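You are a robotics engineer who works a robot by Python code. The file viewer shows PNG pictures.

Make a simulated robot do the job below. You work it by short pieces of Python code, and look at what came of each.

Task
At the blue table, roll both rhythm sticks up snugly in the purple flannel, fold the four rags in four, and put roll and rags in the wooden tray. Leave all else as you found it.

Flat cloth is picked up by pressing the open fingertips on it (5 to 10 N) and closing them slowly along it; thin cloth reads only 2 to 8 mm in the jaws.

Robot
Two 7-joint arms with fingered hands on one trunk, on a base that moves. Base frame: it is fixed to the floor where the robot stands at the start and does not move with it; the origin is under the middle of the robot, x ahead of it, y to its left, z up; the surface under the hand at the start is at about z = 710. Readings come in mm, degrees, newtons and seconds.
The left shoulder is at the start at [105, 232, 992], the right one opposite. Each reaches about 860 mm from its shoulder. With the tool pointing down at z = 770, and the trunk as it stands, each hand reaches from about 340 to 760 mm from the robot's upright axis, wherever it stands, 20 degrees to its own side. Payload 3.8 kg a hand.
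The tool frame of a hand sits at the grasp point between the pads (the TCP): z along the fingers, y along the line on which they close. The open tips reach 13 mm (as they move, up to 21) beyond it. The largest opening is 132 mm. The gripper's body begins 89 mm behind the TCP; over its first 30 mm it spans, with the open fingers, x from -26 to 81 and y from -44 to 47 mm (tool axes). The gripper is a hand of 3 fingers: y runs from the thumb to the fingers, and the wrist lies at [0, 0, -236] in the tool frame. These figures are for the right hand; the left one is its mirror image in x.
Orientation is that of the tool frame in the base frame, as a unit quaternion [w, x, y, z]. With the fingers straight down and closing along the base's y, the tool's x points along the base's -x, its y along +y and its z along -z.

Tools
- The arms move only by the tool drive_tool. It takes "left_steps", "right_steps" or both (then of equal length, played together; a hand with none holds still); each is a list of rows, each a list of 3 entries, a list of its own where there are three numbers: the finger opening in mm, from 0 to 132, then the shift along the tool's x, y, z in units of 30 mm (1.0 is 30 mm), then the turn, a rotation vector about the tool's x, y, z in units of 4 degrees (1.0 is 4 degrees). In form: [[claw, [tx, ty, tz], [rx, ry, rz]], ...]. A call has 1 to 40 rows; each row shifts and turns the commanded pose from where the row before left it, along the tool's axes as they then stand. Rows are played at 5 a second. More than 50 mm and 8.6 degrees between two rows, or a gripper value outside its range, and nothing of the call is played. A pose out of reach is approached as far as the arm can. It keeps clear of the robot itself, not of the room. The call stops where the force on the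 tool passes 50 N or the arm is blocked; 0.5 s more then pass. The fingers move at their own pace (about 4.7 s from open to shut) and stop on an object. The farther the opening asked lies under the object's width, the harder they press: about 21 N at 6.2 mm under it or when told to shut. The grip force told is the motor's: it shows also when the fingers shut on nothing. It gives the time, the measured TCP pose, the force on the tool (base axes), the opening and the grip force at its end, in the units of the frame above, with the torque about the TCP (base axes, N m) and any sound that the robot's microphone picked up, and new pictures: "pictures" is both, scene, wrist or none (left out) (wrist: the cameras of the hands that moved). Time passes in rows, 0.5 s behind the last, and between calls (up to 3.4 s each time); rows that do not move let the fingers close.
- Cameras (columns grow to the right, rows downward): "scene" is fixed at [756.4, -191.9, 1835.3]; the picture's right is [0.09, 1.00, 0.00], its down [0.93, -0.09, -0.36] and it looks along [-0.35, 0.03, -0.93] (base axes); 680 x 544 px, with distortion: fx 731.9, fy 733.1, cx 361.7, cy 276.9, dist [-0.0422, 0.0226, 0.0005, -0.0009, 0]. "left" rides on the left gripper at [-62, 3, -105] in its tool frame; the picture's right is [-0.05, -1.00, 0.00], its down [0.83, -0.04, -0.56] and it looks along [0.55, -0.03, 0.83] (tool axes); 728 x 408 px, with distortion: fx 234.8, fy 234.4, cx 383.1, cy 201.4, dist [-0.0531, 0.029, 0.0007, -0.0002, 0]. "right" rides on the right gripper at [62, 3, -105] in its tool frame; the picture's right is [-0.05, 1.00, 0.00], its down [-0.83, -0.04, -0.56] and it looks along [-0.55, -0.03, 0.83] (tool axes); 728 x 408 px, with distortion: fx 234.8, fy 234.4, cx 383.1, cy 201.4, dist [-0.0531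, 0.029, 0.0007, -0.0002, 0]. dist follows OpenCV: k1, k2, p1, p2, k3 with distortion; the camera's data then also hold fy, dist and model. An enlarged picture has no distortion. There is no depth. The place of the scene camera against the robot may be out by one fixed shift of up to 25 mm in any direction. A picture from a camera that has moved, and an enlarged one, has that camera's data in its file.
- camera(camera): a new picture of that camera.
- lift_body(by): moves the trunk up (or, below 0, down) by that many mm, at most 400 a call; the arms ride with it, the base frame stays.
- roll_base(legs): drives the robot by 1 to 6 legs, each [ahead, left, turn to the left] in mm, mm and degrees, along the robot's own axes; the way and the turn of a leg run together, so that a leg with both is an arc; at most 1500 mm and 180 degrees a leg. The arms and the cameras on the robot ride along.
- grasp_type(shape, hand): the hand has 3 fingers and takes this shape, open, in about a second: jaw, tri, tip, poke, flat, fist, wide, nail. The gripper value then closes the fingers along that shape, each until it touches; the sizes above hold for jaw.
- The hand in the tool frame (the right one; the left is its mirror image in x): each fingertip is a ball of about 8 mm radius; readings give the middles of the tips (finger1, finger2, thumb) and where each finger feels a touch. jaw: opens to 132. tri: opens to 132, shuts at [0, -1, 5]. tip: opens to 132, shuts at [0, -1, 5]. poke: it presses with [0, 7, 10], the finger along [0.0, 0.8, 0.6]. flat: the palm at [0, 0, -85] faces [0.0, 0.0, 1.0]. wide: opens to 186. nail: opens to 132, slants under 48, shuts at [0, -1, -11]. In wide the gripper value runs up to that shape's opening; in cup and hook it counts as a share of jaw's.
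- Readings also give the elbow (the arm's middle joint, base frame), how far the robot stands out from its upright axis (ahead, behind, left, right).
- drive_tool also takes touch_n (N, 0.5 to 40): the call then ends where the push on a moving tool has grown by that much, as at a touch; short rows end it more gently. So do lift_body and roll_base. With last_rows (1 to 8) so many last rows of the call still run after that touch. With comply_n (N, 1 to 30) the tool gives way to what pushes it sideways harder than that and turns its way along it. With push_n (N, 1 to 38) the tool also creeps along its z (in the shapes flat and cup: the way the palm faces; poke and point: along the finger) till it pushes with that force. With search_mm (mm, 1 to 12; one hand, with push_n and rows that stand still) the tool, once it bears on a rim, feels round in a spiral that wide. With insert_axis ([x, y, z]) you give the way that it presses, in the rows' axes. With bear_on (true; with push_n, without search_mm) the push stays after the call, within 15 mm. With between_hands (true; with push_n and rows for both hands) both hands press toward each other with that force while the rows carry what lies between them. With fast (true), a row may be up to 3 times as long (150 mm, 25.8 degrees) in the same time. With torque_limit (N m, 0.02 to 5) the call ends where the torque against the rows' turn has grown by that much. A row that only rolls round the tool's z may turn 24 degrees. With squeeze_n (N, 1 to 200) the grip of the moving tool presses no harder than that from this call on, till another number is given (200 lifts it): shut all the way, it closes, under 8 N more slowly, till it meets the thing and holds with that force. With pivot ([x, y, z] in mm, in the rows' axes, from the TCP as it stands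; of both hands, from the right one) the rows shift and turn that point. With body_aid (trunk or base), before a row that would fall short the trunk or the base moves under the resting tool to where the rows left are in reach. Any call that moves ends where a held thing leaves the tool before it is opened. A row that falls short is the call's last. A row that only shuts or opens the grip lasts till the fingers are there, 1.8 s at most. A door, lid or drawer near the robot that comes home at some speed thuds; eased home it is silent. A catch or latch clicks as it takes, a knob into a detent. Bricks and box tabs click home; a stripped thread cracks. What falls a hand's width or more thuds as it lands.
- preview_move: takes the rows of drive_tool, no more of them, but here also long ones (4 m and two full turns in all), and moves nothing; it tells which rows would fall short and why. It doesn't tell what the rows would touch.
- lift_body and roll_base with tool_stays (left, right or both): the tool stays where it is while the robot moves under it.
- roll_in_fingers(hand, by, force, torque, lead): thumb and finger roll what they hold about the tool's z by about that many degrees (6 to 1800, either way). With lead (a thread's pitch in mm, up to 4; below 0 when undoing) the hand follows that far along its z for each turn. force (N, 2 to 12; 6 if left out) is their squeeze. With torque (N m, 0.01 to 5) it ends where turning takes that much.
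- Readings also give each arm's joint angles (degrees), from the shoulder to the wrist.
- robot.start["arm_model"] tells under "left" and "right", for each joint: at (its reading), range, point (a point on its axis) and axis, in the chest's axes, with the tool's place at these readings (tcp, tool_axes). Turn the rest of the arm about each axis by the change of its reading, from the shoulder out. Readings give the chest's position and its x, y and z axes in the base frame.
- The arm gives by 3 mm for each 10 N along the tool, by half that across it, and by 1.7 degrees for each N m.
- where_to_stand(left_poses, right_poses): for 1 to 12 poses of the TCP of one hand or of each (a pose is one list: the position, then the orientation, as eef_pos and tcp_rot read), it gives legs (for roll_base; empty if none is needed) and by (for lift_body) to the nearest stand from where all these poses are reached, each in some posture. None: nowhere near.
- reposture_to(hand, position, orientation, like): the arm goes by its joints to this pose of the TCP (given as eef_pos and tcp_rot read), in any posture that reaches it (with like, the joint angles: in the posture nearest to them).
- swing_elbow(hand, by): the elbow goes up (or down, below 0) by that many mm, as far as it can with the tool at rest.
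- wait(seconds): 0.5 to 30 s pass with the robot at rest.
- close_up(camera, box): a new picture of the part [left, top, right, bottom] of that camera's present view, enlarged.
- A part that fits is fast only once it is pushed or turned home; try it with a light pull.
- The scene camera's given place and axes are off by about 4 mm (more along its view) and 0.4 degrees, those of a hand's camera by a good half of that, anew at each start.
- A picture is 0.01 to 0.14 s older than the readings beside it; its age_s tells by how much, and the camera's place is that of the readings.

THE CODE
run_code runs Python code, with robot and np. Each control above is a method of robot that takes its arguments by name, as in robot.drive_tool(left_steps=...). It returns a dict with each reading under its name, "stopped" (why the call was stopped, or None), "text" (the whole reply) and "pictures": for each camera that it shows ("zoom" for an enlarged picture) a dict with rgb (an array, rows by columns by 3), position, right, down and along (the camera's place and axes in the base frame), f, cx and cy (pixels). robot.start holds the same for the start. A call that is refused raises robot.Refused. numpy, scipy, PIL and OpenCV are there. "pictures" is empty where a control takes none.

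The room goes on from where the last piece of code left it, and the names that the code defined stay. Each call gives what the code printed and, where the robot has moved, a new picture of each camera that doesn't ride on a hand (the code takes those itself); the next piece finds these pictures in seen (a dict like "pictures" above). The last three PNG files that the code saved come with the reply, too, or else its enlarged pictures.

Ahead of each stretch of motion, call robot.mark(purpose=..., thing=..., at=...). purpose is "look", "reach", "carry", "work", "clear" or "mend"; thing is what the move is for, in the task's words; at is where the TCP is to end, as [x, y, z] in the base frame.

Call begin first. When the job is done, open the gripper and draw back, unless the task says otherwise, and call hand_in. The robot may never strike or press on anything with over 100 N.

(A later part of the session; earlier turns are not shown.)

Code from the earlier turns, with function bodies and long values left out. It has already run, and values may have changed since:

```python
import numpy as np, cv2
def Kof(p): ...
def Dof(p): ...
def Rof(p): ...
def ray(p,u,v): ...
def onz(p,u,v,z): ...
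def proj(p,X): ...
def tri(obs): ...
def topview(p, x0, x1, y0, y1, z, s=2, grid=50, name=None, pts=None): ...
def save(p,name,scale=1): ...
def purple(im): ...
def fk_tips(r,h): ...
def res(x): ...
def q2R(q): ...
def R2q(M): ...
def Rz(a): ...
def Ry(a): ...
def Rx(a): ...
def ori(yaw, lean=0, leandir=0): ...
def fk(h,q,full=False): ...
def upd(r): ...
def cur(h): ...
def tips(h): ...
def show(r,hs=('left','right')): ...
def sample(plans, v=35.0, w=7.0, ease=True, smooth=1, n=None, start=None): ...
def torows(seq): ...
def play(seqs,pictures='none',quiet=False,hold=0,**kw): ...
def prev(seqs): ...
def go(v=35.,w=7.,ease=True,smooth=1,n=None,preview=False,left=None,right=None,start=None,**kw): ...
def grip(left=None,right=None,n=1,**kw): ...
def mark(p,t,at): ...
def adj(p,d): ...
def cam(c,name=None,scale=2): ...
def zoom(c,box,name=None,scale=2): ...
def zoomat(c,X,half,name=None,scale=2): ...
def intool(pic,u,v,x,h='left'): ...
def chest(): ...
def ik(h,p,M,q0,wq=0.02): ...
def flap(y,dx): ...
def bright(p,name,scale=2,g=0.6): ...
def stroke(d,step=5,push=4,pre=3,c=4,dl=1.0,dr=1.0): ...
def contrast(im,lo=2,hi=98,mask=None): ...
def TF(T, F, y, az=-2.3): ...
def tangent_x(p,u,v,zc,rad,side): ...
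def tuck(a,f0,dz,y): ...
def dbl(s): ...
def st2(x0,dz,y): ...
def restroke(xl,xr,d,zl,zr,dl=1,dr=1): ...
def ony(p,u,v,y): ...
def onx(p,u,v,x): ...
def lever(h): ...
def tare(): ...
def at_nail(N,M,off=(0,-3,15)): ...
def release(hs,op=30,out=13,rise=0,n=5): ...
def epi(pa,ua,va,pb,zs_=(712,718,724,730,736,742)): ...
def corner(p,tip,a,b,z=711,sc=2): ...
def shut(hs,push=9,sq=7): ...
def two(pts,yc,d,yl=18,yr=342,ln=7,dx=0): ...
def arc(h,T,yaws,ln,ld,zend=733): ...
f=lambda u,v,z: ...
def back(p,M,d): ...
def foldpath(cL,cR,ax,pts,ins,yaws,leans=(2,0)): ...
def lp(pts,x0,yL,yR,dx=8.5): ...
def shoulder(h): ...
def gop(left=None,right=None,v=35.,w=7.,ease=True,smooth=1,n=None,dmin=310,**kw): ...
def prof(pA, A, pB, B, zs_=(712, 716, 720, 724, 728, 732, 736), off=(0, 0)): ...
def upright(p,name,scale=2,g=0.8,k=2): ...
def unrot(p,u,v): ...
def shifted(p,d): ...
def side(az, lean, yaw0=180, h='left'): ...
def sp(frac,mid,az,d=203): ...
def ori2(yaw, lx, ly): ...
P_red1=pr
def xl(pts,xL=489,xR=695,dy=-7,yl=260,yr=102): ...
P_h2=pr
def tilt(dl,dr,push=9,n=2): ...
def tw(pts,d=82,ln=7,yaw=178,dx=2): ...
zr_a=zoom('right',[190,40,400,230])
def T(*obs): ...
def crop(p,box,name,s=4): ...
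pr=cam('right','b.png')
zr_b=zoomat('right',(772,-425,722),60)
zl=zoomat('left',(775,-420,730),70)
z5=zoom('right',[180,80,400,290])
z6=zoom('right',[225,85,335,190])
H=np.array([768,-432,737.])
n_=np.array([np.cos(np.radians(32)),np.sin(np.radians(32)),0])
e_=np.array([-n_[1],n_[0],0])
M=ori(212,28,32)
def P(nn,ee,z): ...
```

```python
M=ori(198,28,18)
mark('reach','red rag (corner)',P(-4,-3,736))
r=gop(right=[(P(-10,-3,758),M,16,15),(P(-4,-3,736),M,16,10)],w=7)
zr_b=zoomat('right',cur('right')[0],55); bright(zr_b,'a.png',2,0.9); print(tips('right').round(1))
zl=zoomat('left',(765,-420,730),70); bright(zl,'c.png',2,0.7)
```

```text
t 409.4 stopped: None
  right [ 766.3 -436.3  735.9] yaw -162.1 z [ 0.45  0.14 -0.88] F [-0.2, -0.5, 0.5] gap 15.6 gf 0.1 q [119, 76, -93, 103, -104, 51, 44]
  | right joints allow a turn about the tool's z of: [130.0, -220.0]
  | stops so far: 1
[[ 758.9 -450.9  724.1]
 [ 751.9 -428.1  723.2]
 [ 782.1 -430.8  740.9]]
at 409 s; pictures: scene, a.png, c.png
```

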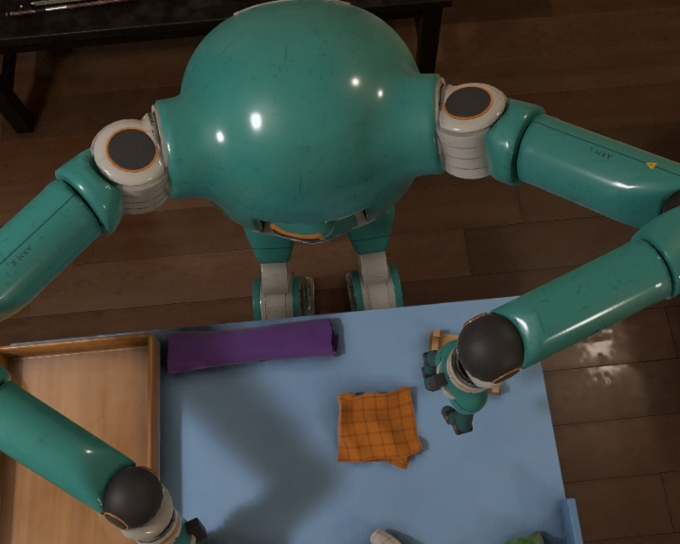

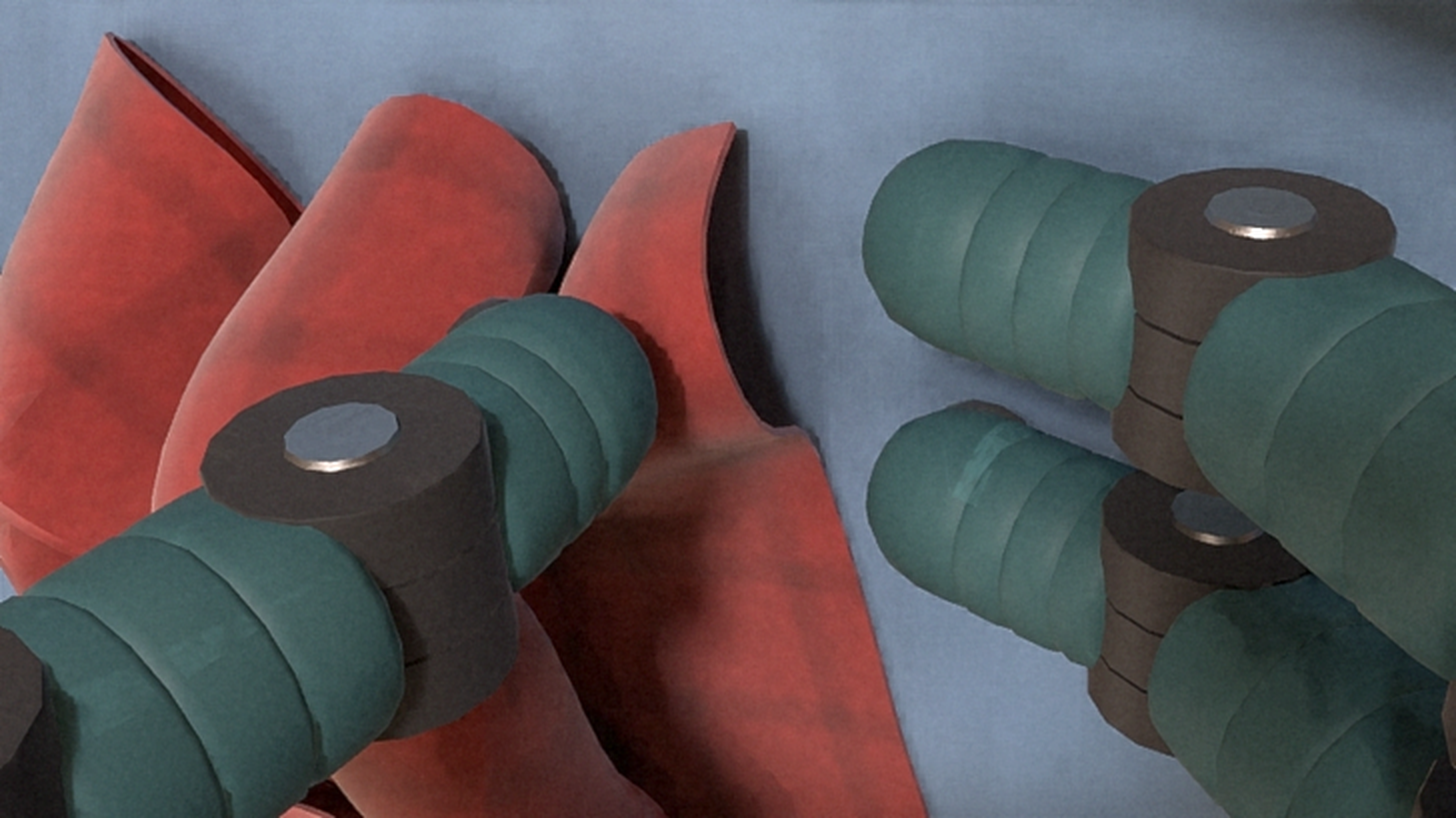

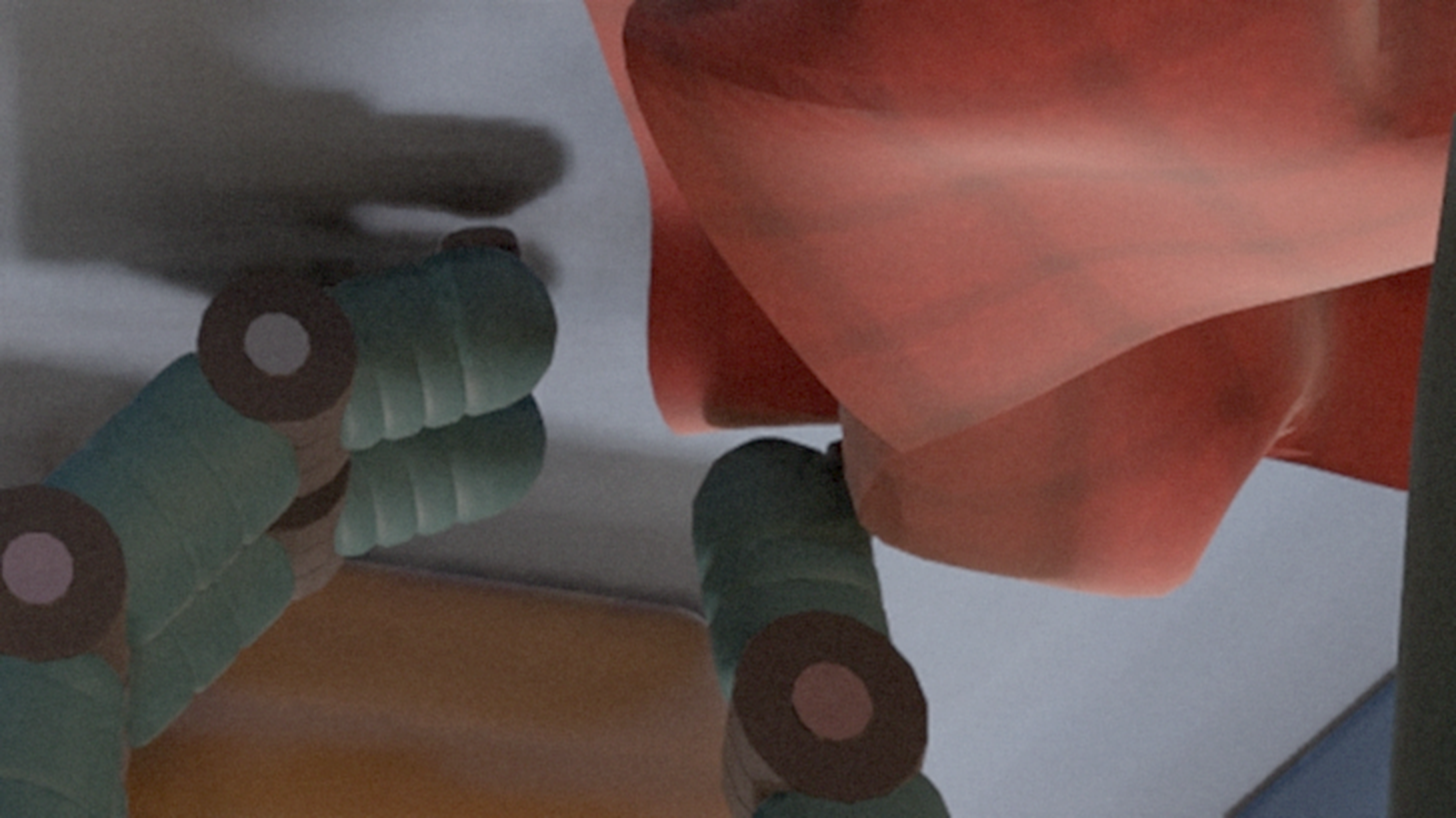

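```python
print('corner',T((zr_b,733,124),(z5,1080,138)))
for a in [(705,260),(720,350),(745,400),(770,428),(805,430),(850,540),(880,650)]:
    best=None
    for b in [(1085,180),(1092,220),(1098,255),(1098,275),(1090,284),(1082,292),(1082,330),(1084,380),(1090,440)]:
        X,e=T((zr_b,*a),(z5,*b))
        if best is None or e[0]<best[1][0]: best=(X,e,b)
    print(a,best)
print(zr_b['position'],z5['position'])
```

```text
corner (array([ 780.6, -446.2,  714.6]), [0.3, 0.3])
(705, 260) (array([ 776.5, -441.3,  725.3]), [1.1, 1.1], (1085, 180))
(720, 350) (array([ 772.1, -436.3,  728.3]), [1.2, 1.2], (1092, 220))
(745, 400) (array([ 768.5, -431.7,  727.8]), [0.3, 0.3], (1098, 255))
(770, 428) (array([ 766.3, -427.6,  725.1]), [0.1, 0.1], (1098, 275))
(805, 430) (array([ 765.4, -422.7,  717.3]), [0.2, 0.2], (1090, 284))
(850, 540) (array([ 759.8, -409.9,  712. ]), [1.1, 1.1], (1082, 330))
(880, 650) (array([ 753.1, -399.3,  712.1]), [1.5, 1.5], (1084, 380))
[ 735.8 -511.7  825.7] [ 798.6 -482.   889.2]
at 409 s; pictures: none, as the robot has not moved
```

```python
mark('reach','red rag (corner)',(783,-441,733.5))
r=gop(right=[((771,-445,733.5),M,16,7),((783,-441,733.5),M,16,6)],smooth=0)
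zr_c=zoomat('right',cur('right')[0],55); bright(zr_c,'a.png',2,0.9); print(tips('right').round(1))
```

```text
t 410.8 stopped: None
  right [ 782.8 -440.6  733.7] yaw -162.0 z [ 0.45  0.15 -0.88] F [-0.2, -0.2, -0.1] gap 15.6 gf 0.0 q [119, 74, -93, 98, -102, 50, 40]
  | right joints allow a turn about the tool's z of: [130.0, -210.0]
  | stops so far: 1
[[ 775.4 -455.2  721.9]
 [ 768.3 -432.5  721. ]
 [ 798.6 -435.   738.6]]
at 411 s; pictures: scene, a.png
```

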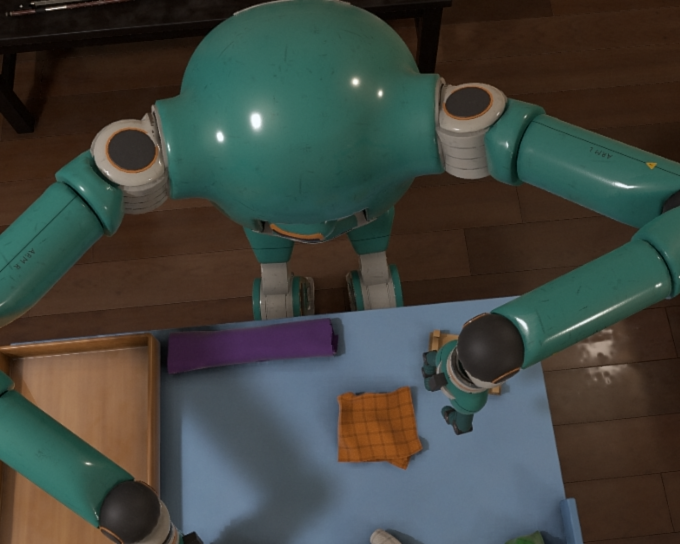

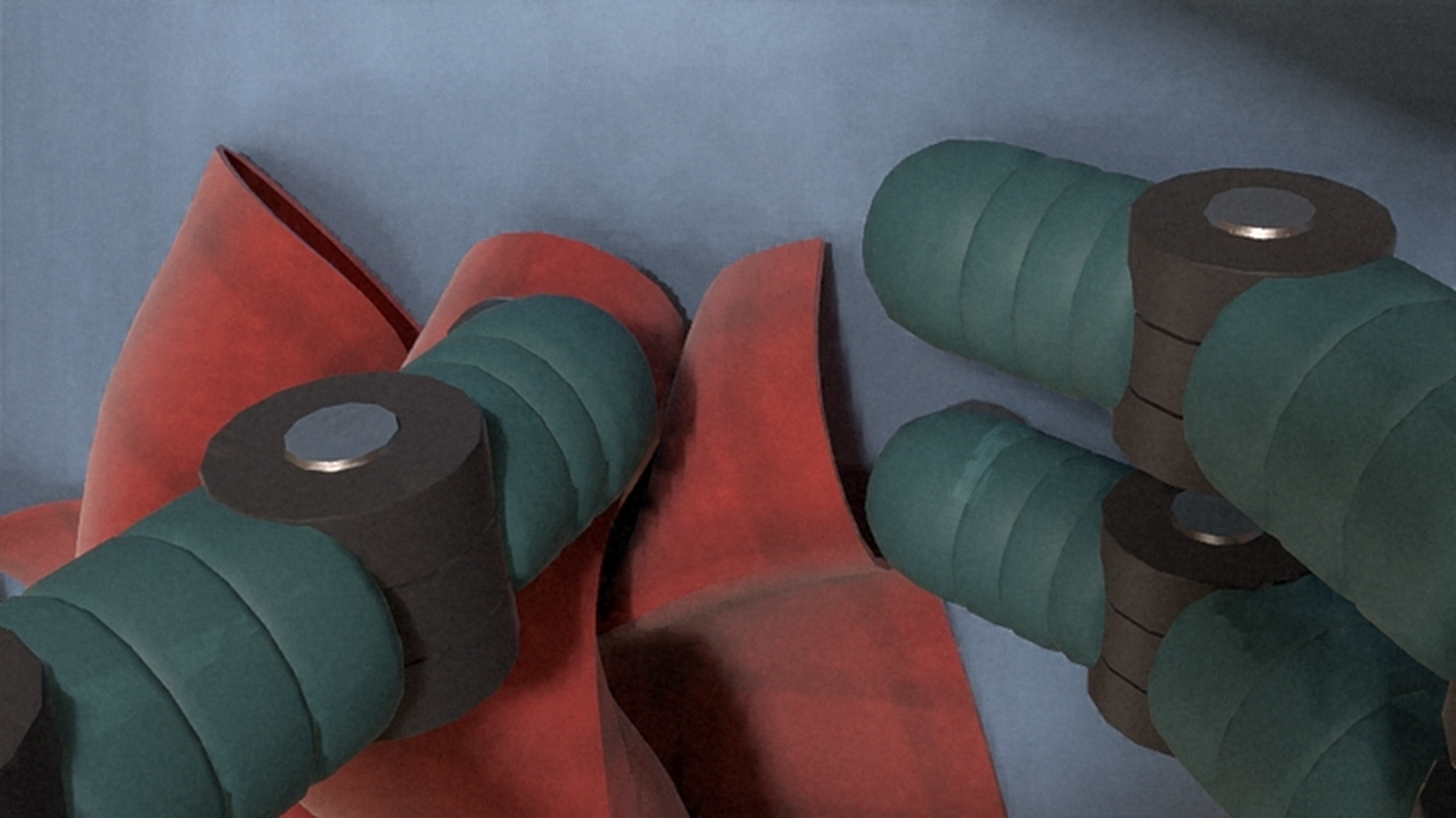

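```python
print((proj(zr_c,[[780.6,-446.2,714.6],[776.5,-441.3,725.3],[772.1,-436.3,728.3],[768.5,-431.7,727.8],[766.3,-427.6,725.1],[765.4,-422.7,717.3],[850.9,-422.8,714.3]])*2).round())
print((proj(zr_c,tips('right'))*2).round())
print(onz(zr_c,822/2,240/2,714.6).round(1), onz(zr_c,222/2,148/2,714.3).round(1),onz(zr_b,110/2,35/2,714.3).round(1))
zl=zoomat('left',(775,-425,730),60); bright(zl,'c.png',2,0.7)
```

```text
[[879. 267.]
 [853. 394.]
 [868. 485.]
 [894. 544.]
 [916. 573.]
 [942. 567.]
 [219. 152.]]
[[934. 239.]
 [931. 495.]
 [518. 407.]]
[ 786.  -446.   714.6] [ 850.5 -423.4  714.3] [ 851.  -423.4  714.3]
at 411 s; pictures: c.png
```

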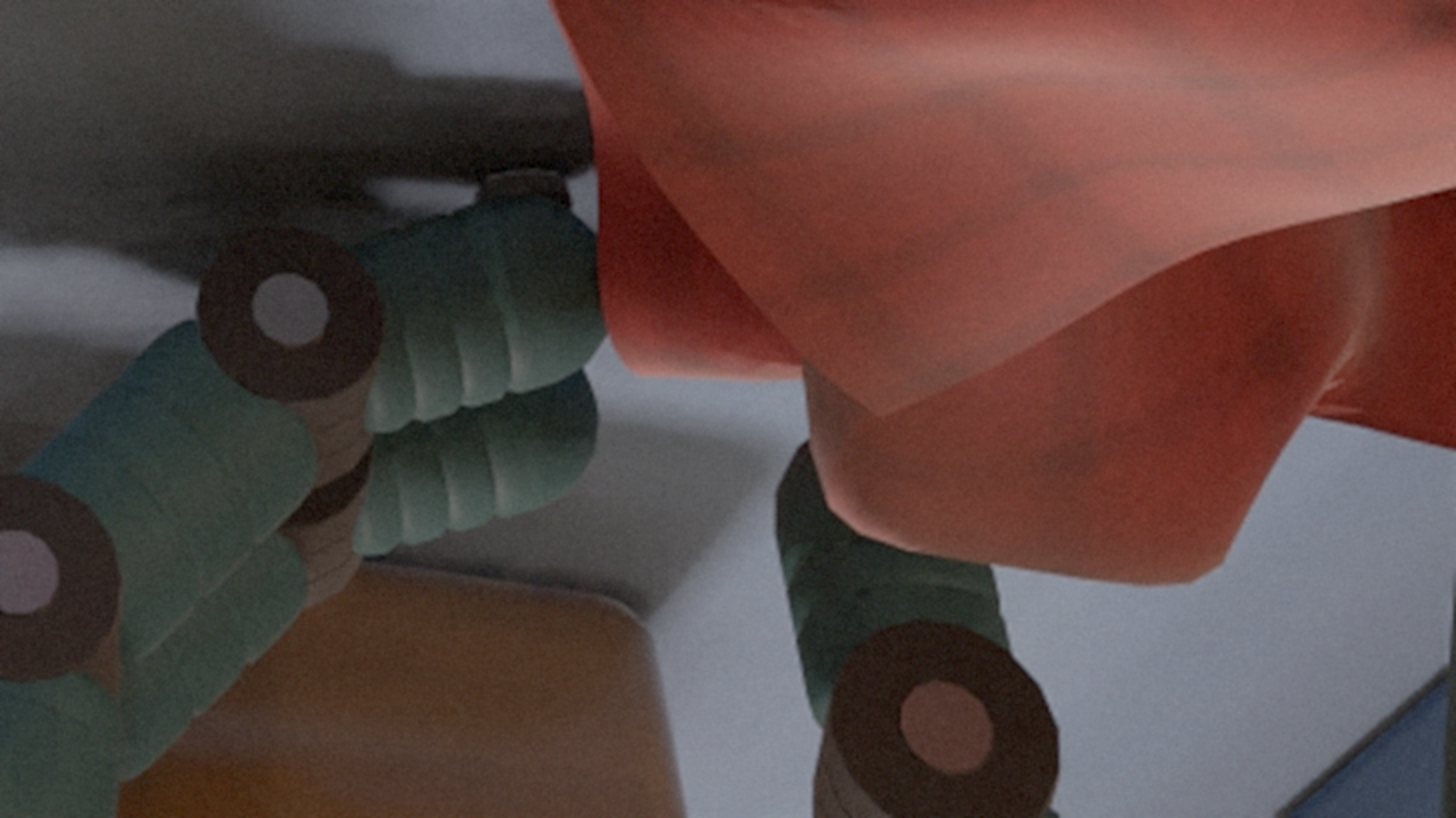

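```python
mark('reach','red rag (corner)',(791,-442,733))
r=gop(right=[((784,-444.5,732.8),M,16,4),((787,-443.5,732.8),M,16,4),((791,-442,732.8),M,0,2.5)],smooth=0,ease=False,squeeze_n=7,hold=1)
zr_c=zoomat('right',cur('right')[0],55); bright(zr_c,'a.png',2,0.9); print(tips('right').round(1))
```

```text
t 412.3 stopped: None
  right [ 791.7 -442.6  732.7] yaw -162.0 z [ 0.45  0.15 -0.88] F [-0.3, -0.3, 0.0] gap 0.0 gf 6.3 q [118, 74, -92, 96, -101, 50, 38]
  | right joints allow a turn about the tool's z of: [130.0, -210.0]
  | stops so far: 1
[[ 795.3 -454.5  726.1]
 [ 787.  -431.5  724.1]
 [ 799.5 -439.5  731.1]]
at 412 s; pictures: scene, a.png
```

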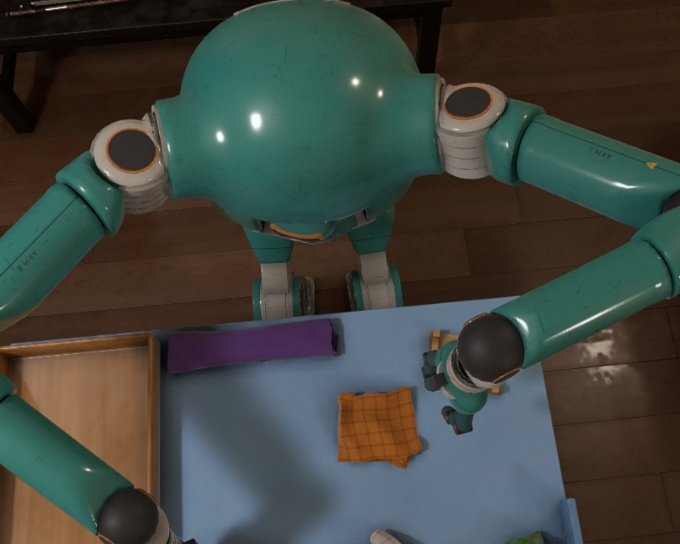

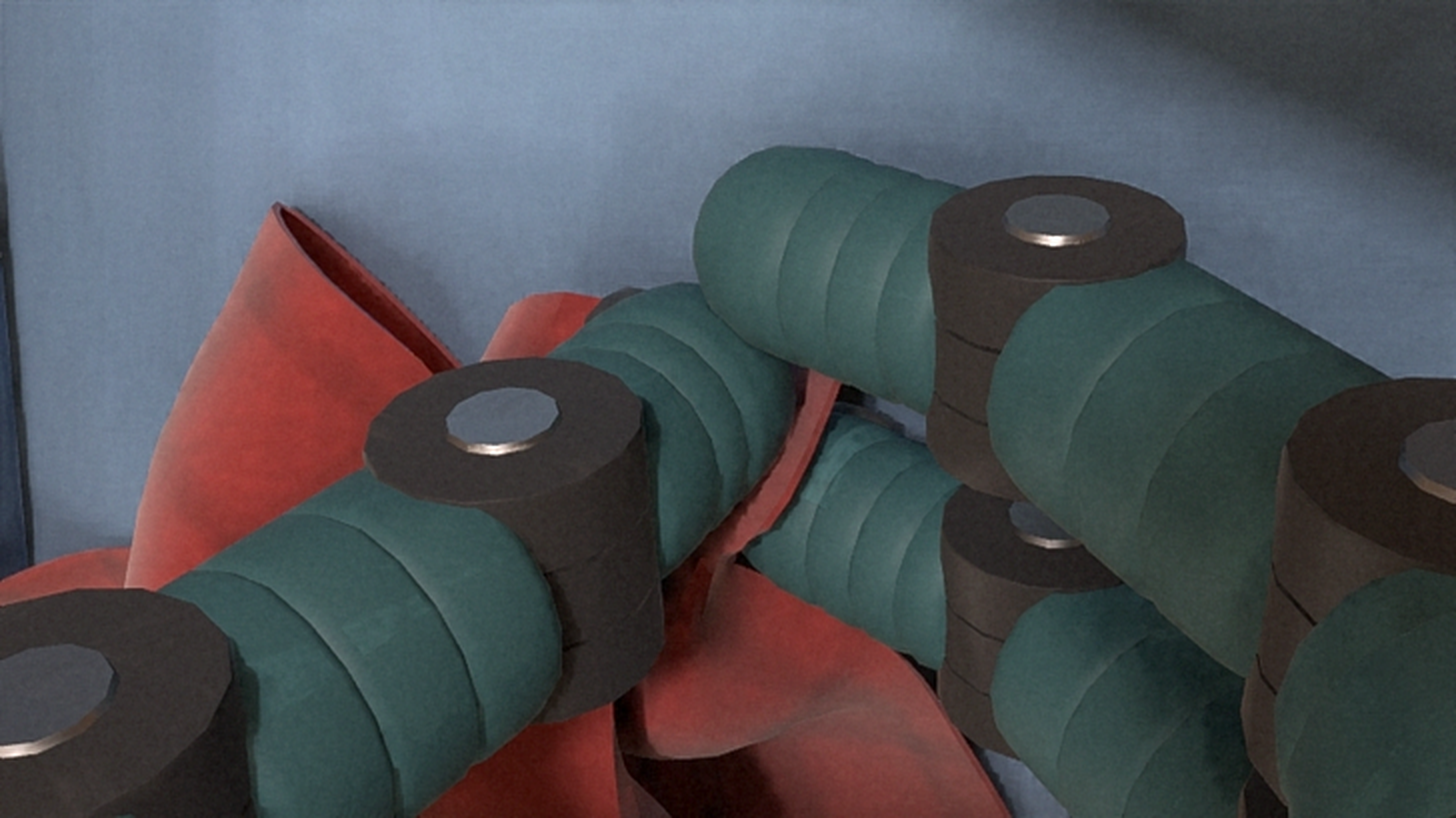

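```python
mark('work','red rag (lift by a corner)',(770,-415,850))
r=gop(right=[((790,-438,760),ori(198,25,18),0,14),((770,-415,850),ori(195,8,18),0,22)])
zr_c=zoomat('right',cur('right')[0],55); bright(zr_c,'a.png',2,0.9)
zl=zoomat('left',(780,-400,790),140); upright(zl,'c.png',2,0.7)
```

```text
t 414.5 stopped: None
  right [ 768.9 -414.5  850.1] yaw -165.3 z [ 0.13  0.04 -0.99] F [0.1, -0.5, -0.4] gap 0.0 gf 6.9 q [134, 63, -90, 78, -77, 83, 29]
  | right joints allow a turn about the tool's z of: [140.0, -200.0]
  | stops so far: 1
at 415 s; pictures: scene, a.png, c.png
```

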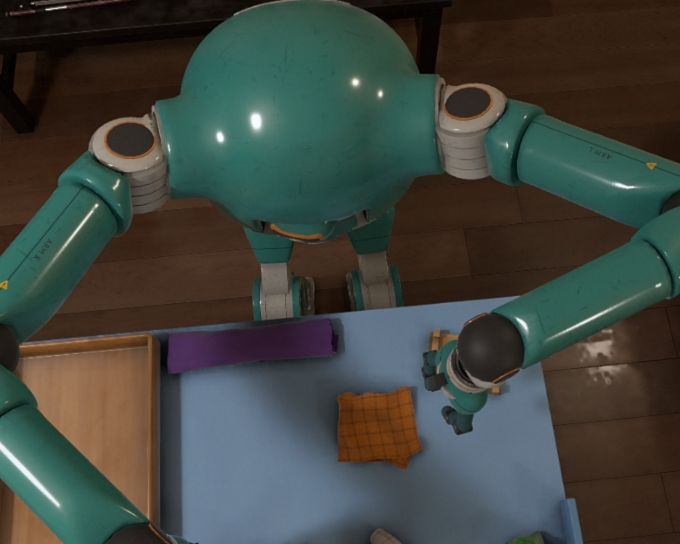

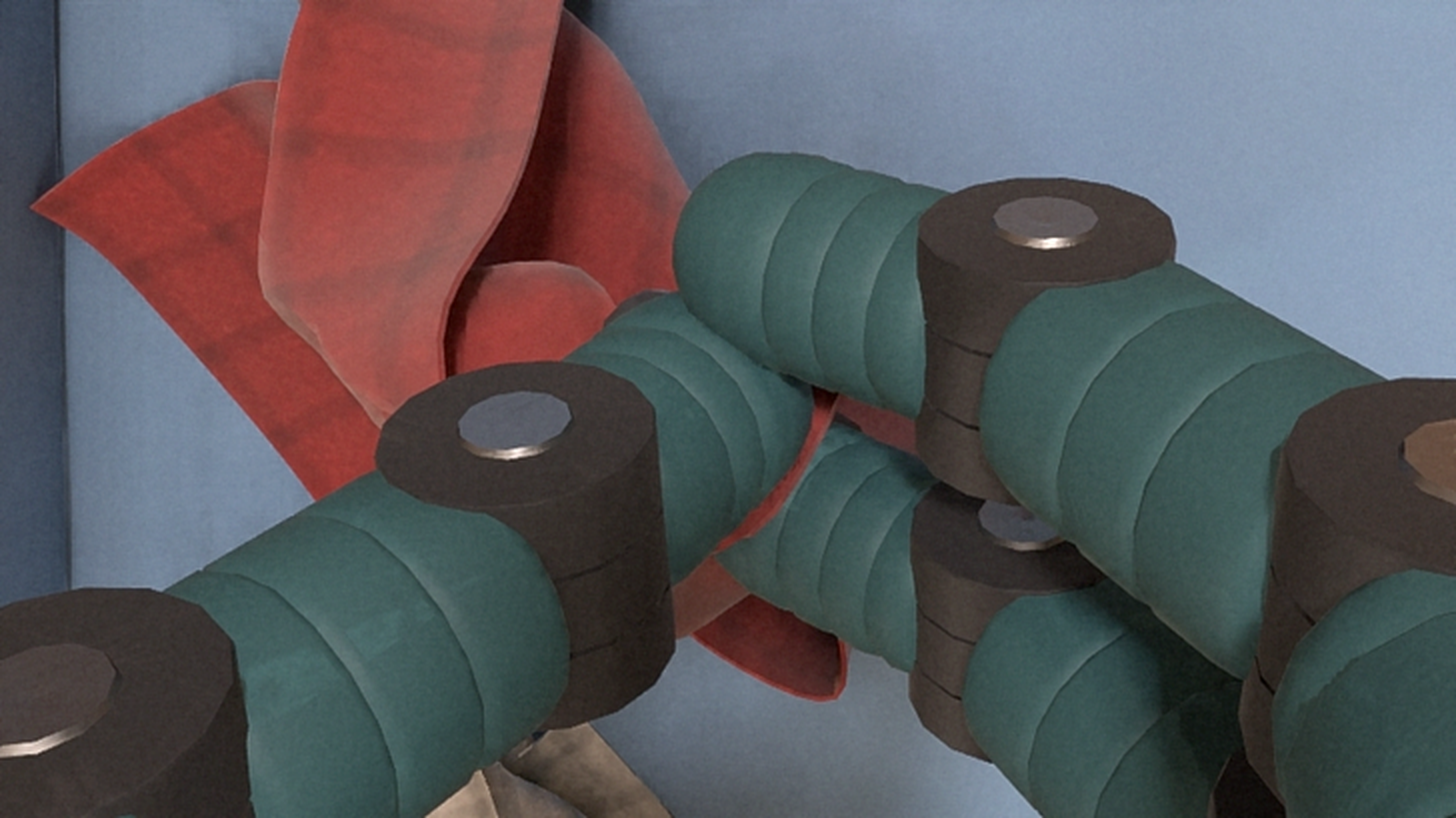

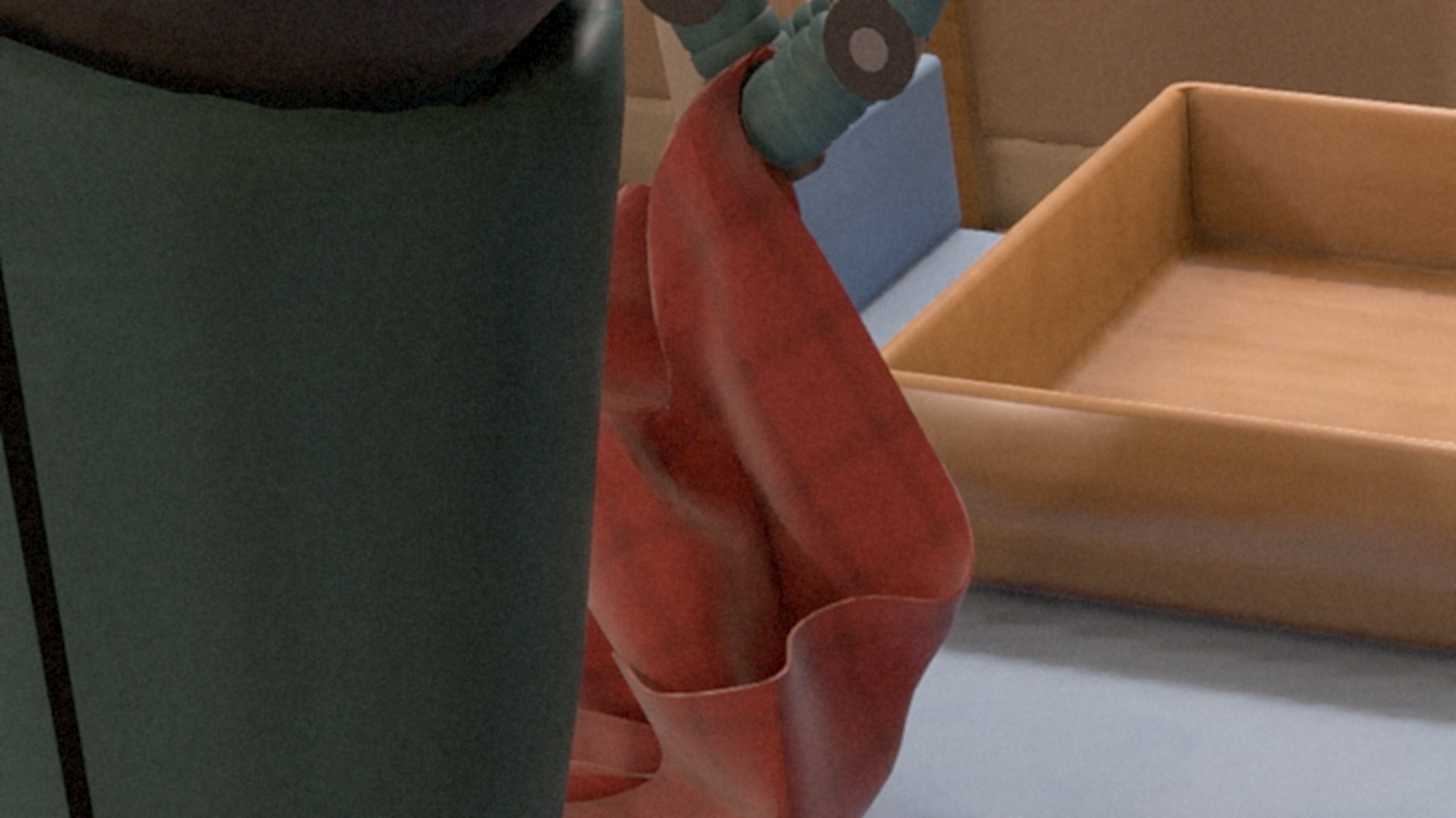

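```python
L=[((575,-110,875),side(275,35),22),((590,-160,870),side(272,62),22),((595,-195,862),side(270,80),22)]
R=[((745,-400,940),ori(198,4,18),0),((700,-380,1020),ori(202),0),((640,-370,1062),ori(205),0)]
r=go(left=L,right=R,v=28,w=7,preview=True)
mark('work','red rag (hang it from its corner)',(640,-370,1062))
r=gop(left=L,right=R,v=28,w=7)
pl=cam('left'); upright(pl,'a.png',2,0.8); pr=cam('right','b.png'); zs=zoomat('scene',(630,-350,880),150,'c.png')
```

```text
preview: every row is in reach
left fingertips at the last pose, as now bent (base frame): [[576.0, -198.0, 849.0], [576.0, -202.0, 872.0], [617.0, -199.0, 861.0]]
right fingertips at the last pose, as now bent (base frame): [[642.0, -383.0, 1057.0], [631.0, -361.0, 1056.0], [643.0, -369.0, 1058.0]]
t 417.7 stopped: None
  left [ 595.2 -194.4  861.4] yaw -179.8 z [ 0.   -0.98 -0.18] F [0.9, -0.4, -0.7] gap 21.5 gf 0.0 q [80, 77, -51, 116, 155, -33, -169]
  right [ 639.  -370.4 1062.2] yaw -154.7 z [ 0. -0. -1.] F [0.0, -0.3, 0.0] gap 0.0 gf 7.0 q [156, 61, -83, 79, -60, 112, 31]
  | left joints allow a turn about the tool's z of: [40.0, -350.0]
  | right joints allow a turn about the tool's z of: [140.0, -200.0]
  | stops so far: 1
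at 420 s; pictures: scene, a.png, b.png, c.png
```

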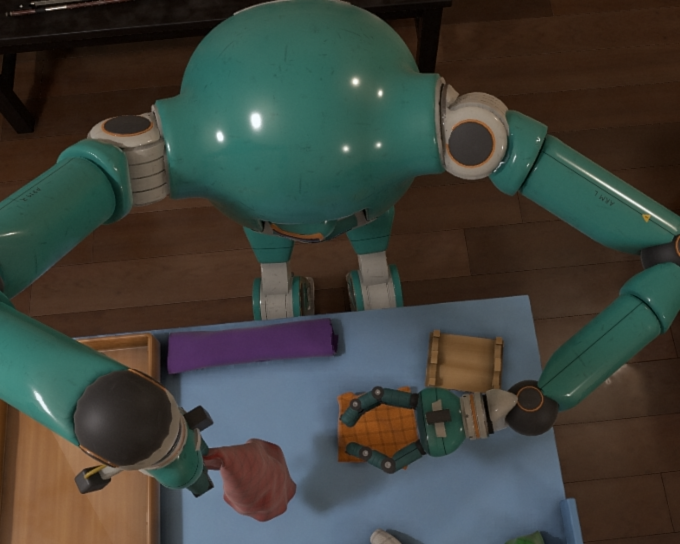

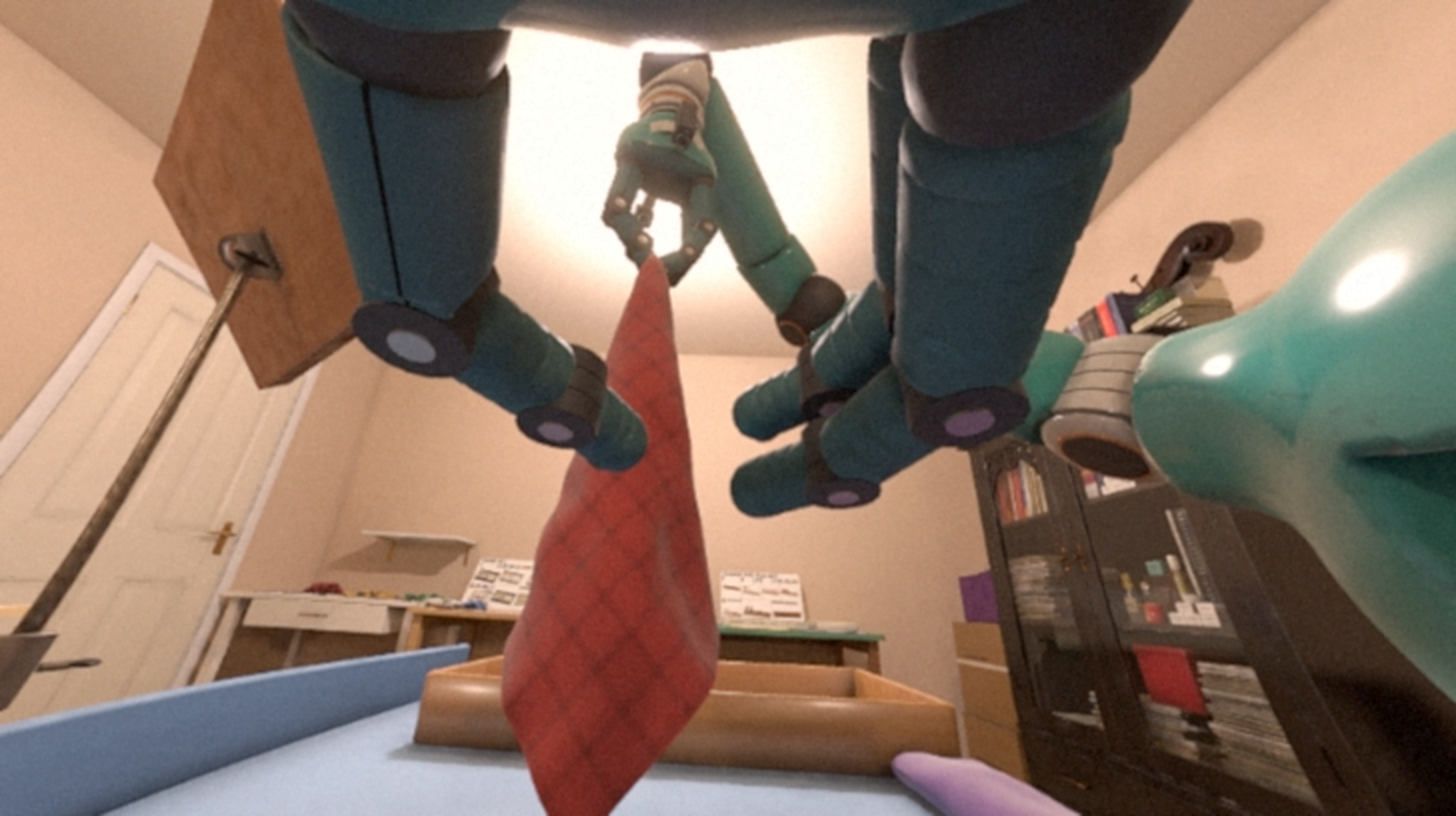

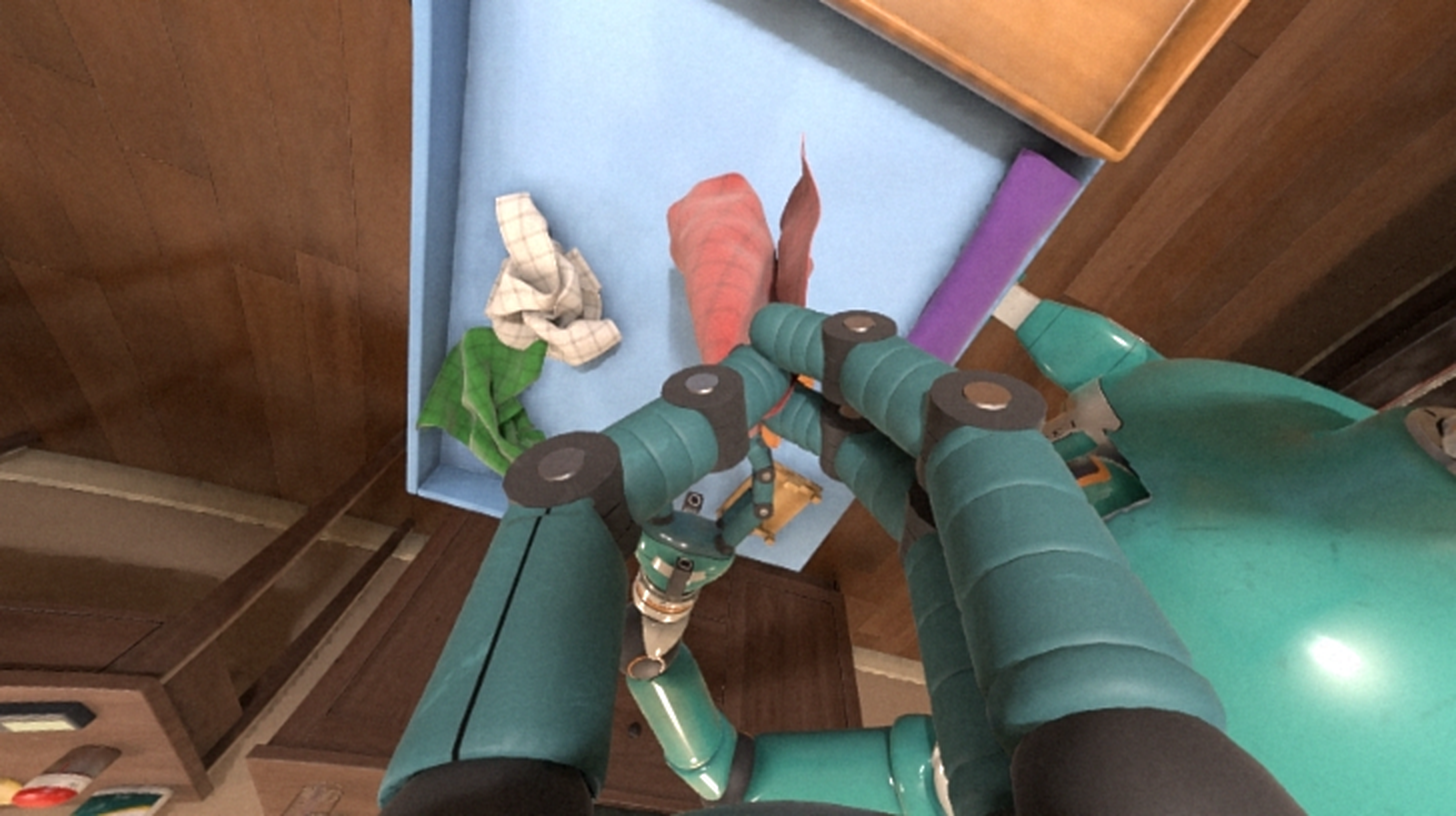

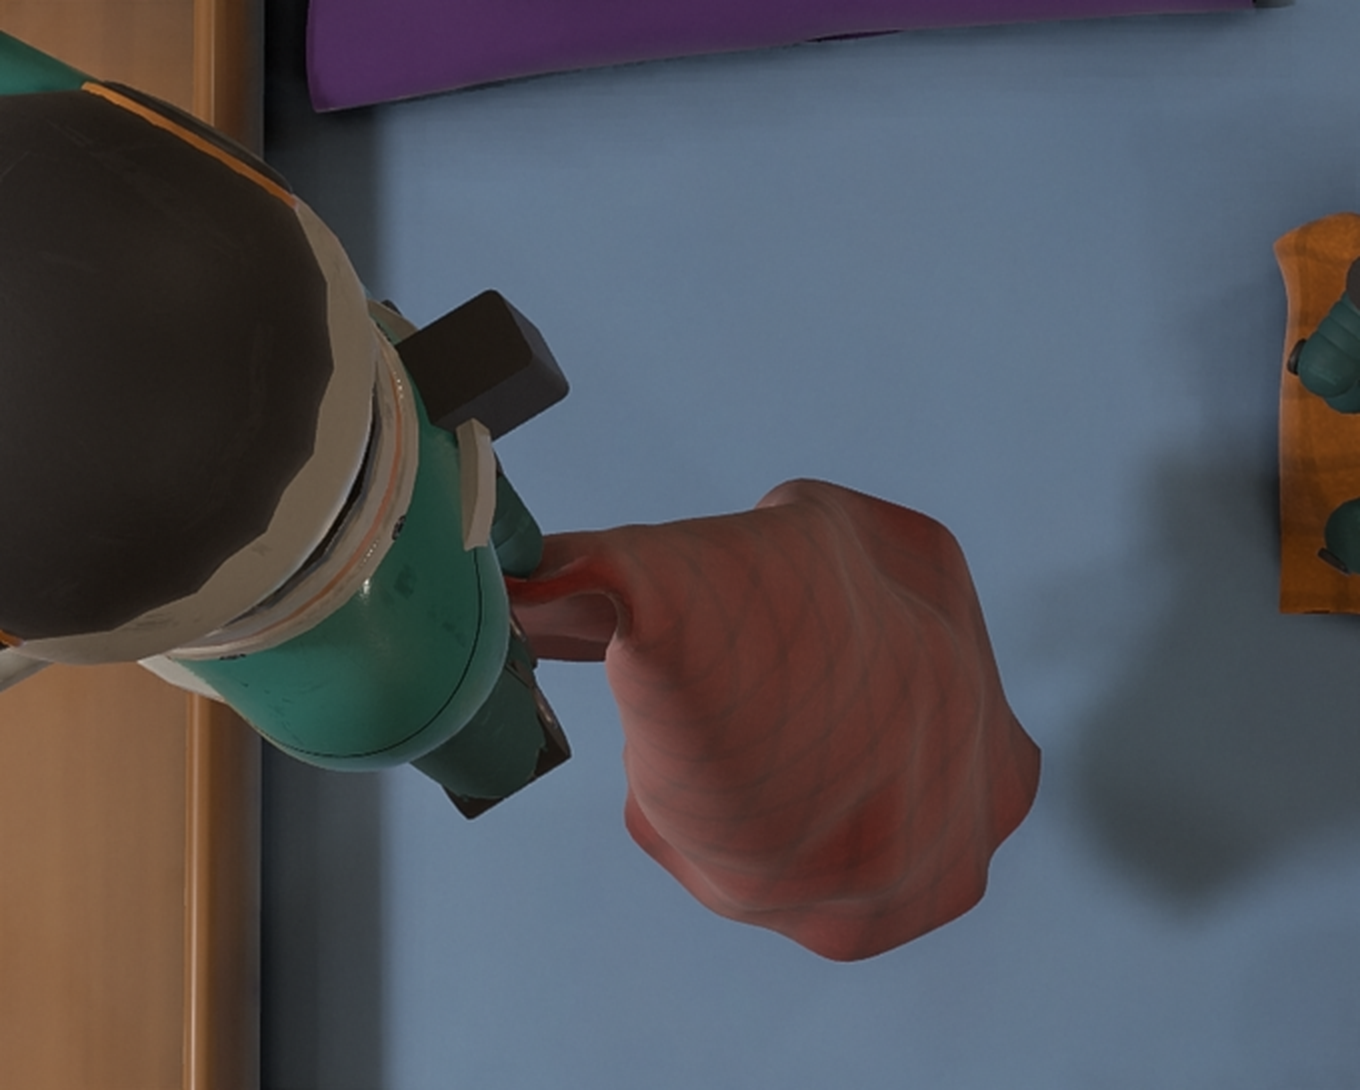

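```python
P_w1=pr
def onsphere(p,u,v,c,rad):
    o,d=ray(p,u,v); b=(o-c)@d; cc=(o-c)@(o-c)-rad**2; t=-b+np.sqrt(b*b-cc); return o+t*d
pin=cur('right')[0]+[0,0,-4]
for rad in (215,225,232): 
    X=onsphere(pr,803/2,135/2,pin,rad); print(rad,X.round(1),'az',np.degrees(np.arctan2(*(X-pin)[1::-1]))%360,np.hypot(*(X-pin)[:2]).round(1))
zr=zoom('right',[320,55,440,190]); bright(zr,'a.png',2,0.9)
L=[((570,-260,866),side(300,80),22),((560,-345,862),side(340,80),22)]
R=[((660,-375,1062),ori(145),0),((680,-385,1062),ori(85),0)]
r=go(left=L,right=R,v=28,w=7,preview=True)
```

```text
215 [ 635.9 -418.2  848.6] az 266.2598268079133 47.9
225 [ 635.  -417.9  838.3] az 265.19054415961523 47.6
232 [ 634.4 -417.6  831.1] az 264.4375340131973 47.5
preview: left hand would fall short: row 12, 13, 14, 15, 16, 17, 18, 19 (row 12: the arm would meet the robot's body; short by 6.0 mm and 3.0 degrees; another posture of the arm reaches the last pose; with body_aid the robot looks for a place from which the rows are in reach)
left fingertips at the last pose, as now bent (base frame): [[557.0, -364.0, 850.0], [561.0, -366.0, 874.0], [571.0, -328.0, 862.0]]
right fingertips at the last pose, as now bent (base frame): [[669.0, -381.0, 1057.0], [693.0, -383.0, 1056.0], [680.0, -389.0, 1058.0]]
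at 422 s; pictures: scene, a.png
```

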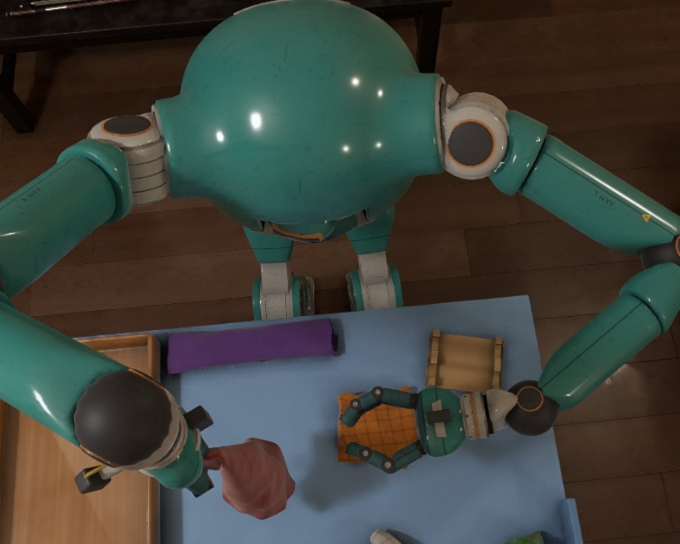

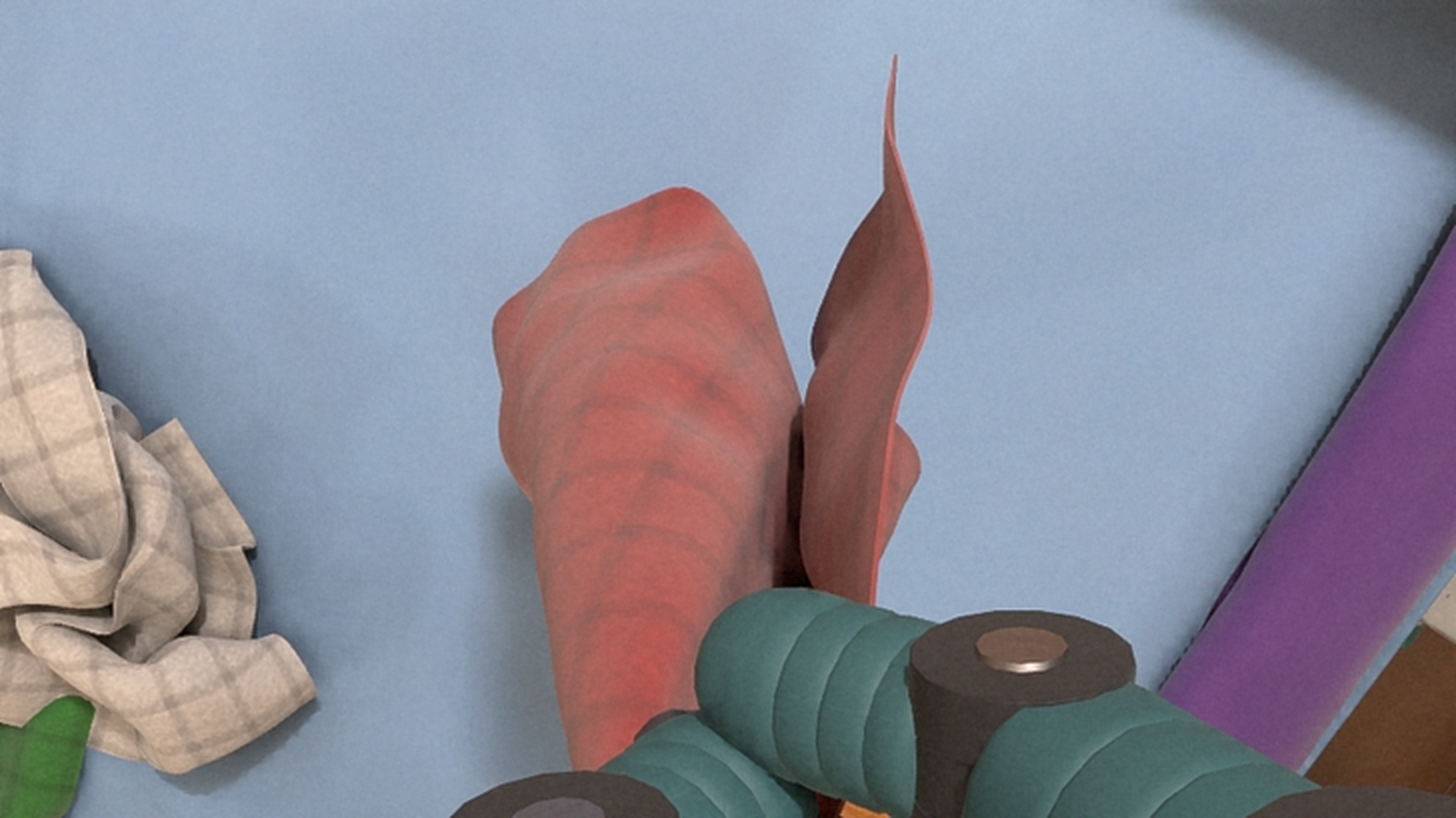

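```python
L=[((600,-265,858),side(298,80),24),((618,-330,850),side(328,80),24)]
R=[((672,-380,1062),ori(145),0),((700,-392,1062),ori(80),0)]
r=go(left=L,right=R,v=28,w=7,preview=True)
L2=L+[((668,-362,846),side(328,80),24),((600,-345,880),side(335,62),0),((530,-305,940),side(345,32),0),((489,-262,980),side(350,13),0)]
R2=R+[R[-1],((705,-370,1050),ori(85),0),((700,-320,1015),ori(92),0),((698,-268,980),ori(98,3,180),0)]
r=go(left=L2,right=R2,v=45,w=8.5,preview=True)
```

```text
preview: every row is in reach
left fingertips at the last pose, as now bent (base frame): [[611.0, -349.0, 838.0], [614.0, -351.0, 861.0], [632.0, -316.0, 850.0]]
right fingertips at the last pose, as now bent (base frame): [[689.0, -387.0, 1057.0], [713.0, -391.0, 1056.0], [700.0, -396.0, 1058.0]]
preview: every row is in reach
left fingertips at the last pose, as now bent (base frame): [[475.0, -279.0, 972.0], [498.0, -283.0, 978.0], [493.0, -243.0, 976.0]]
right fingertips at the last pose, as now bent (base frame): [[686.0, -267.0, 976.0], [710.0, -263.0, 974.0], [699.0, -272.0, 976.0]]
at 422 s; pictures: scene
```

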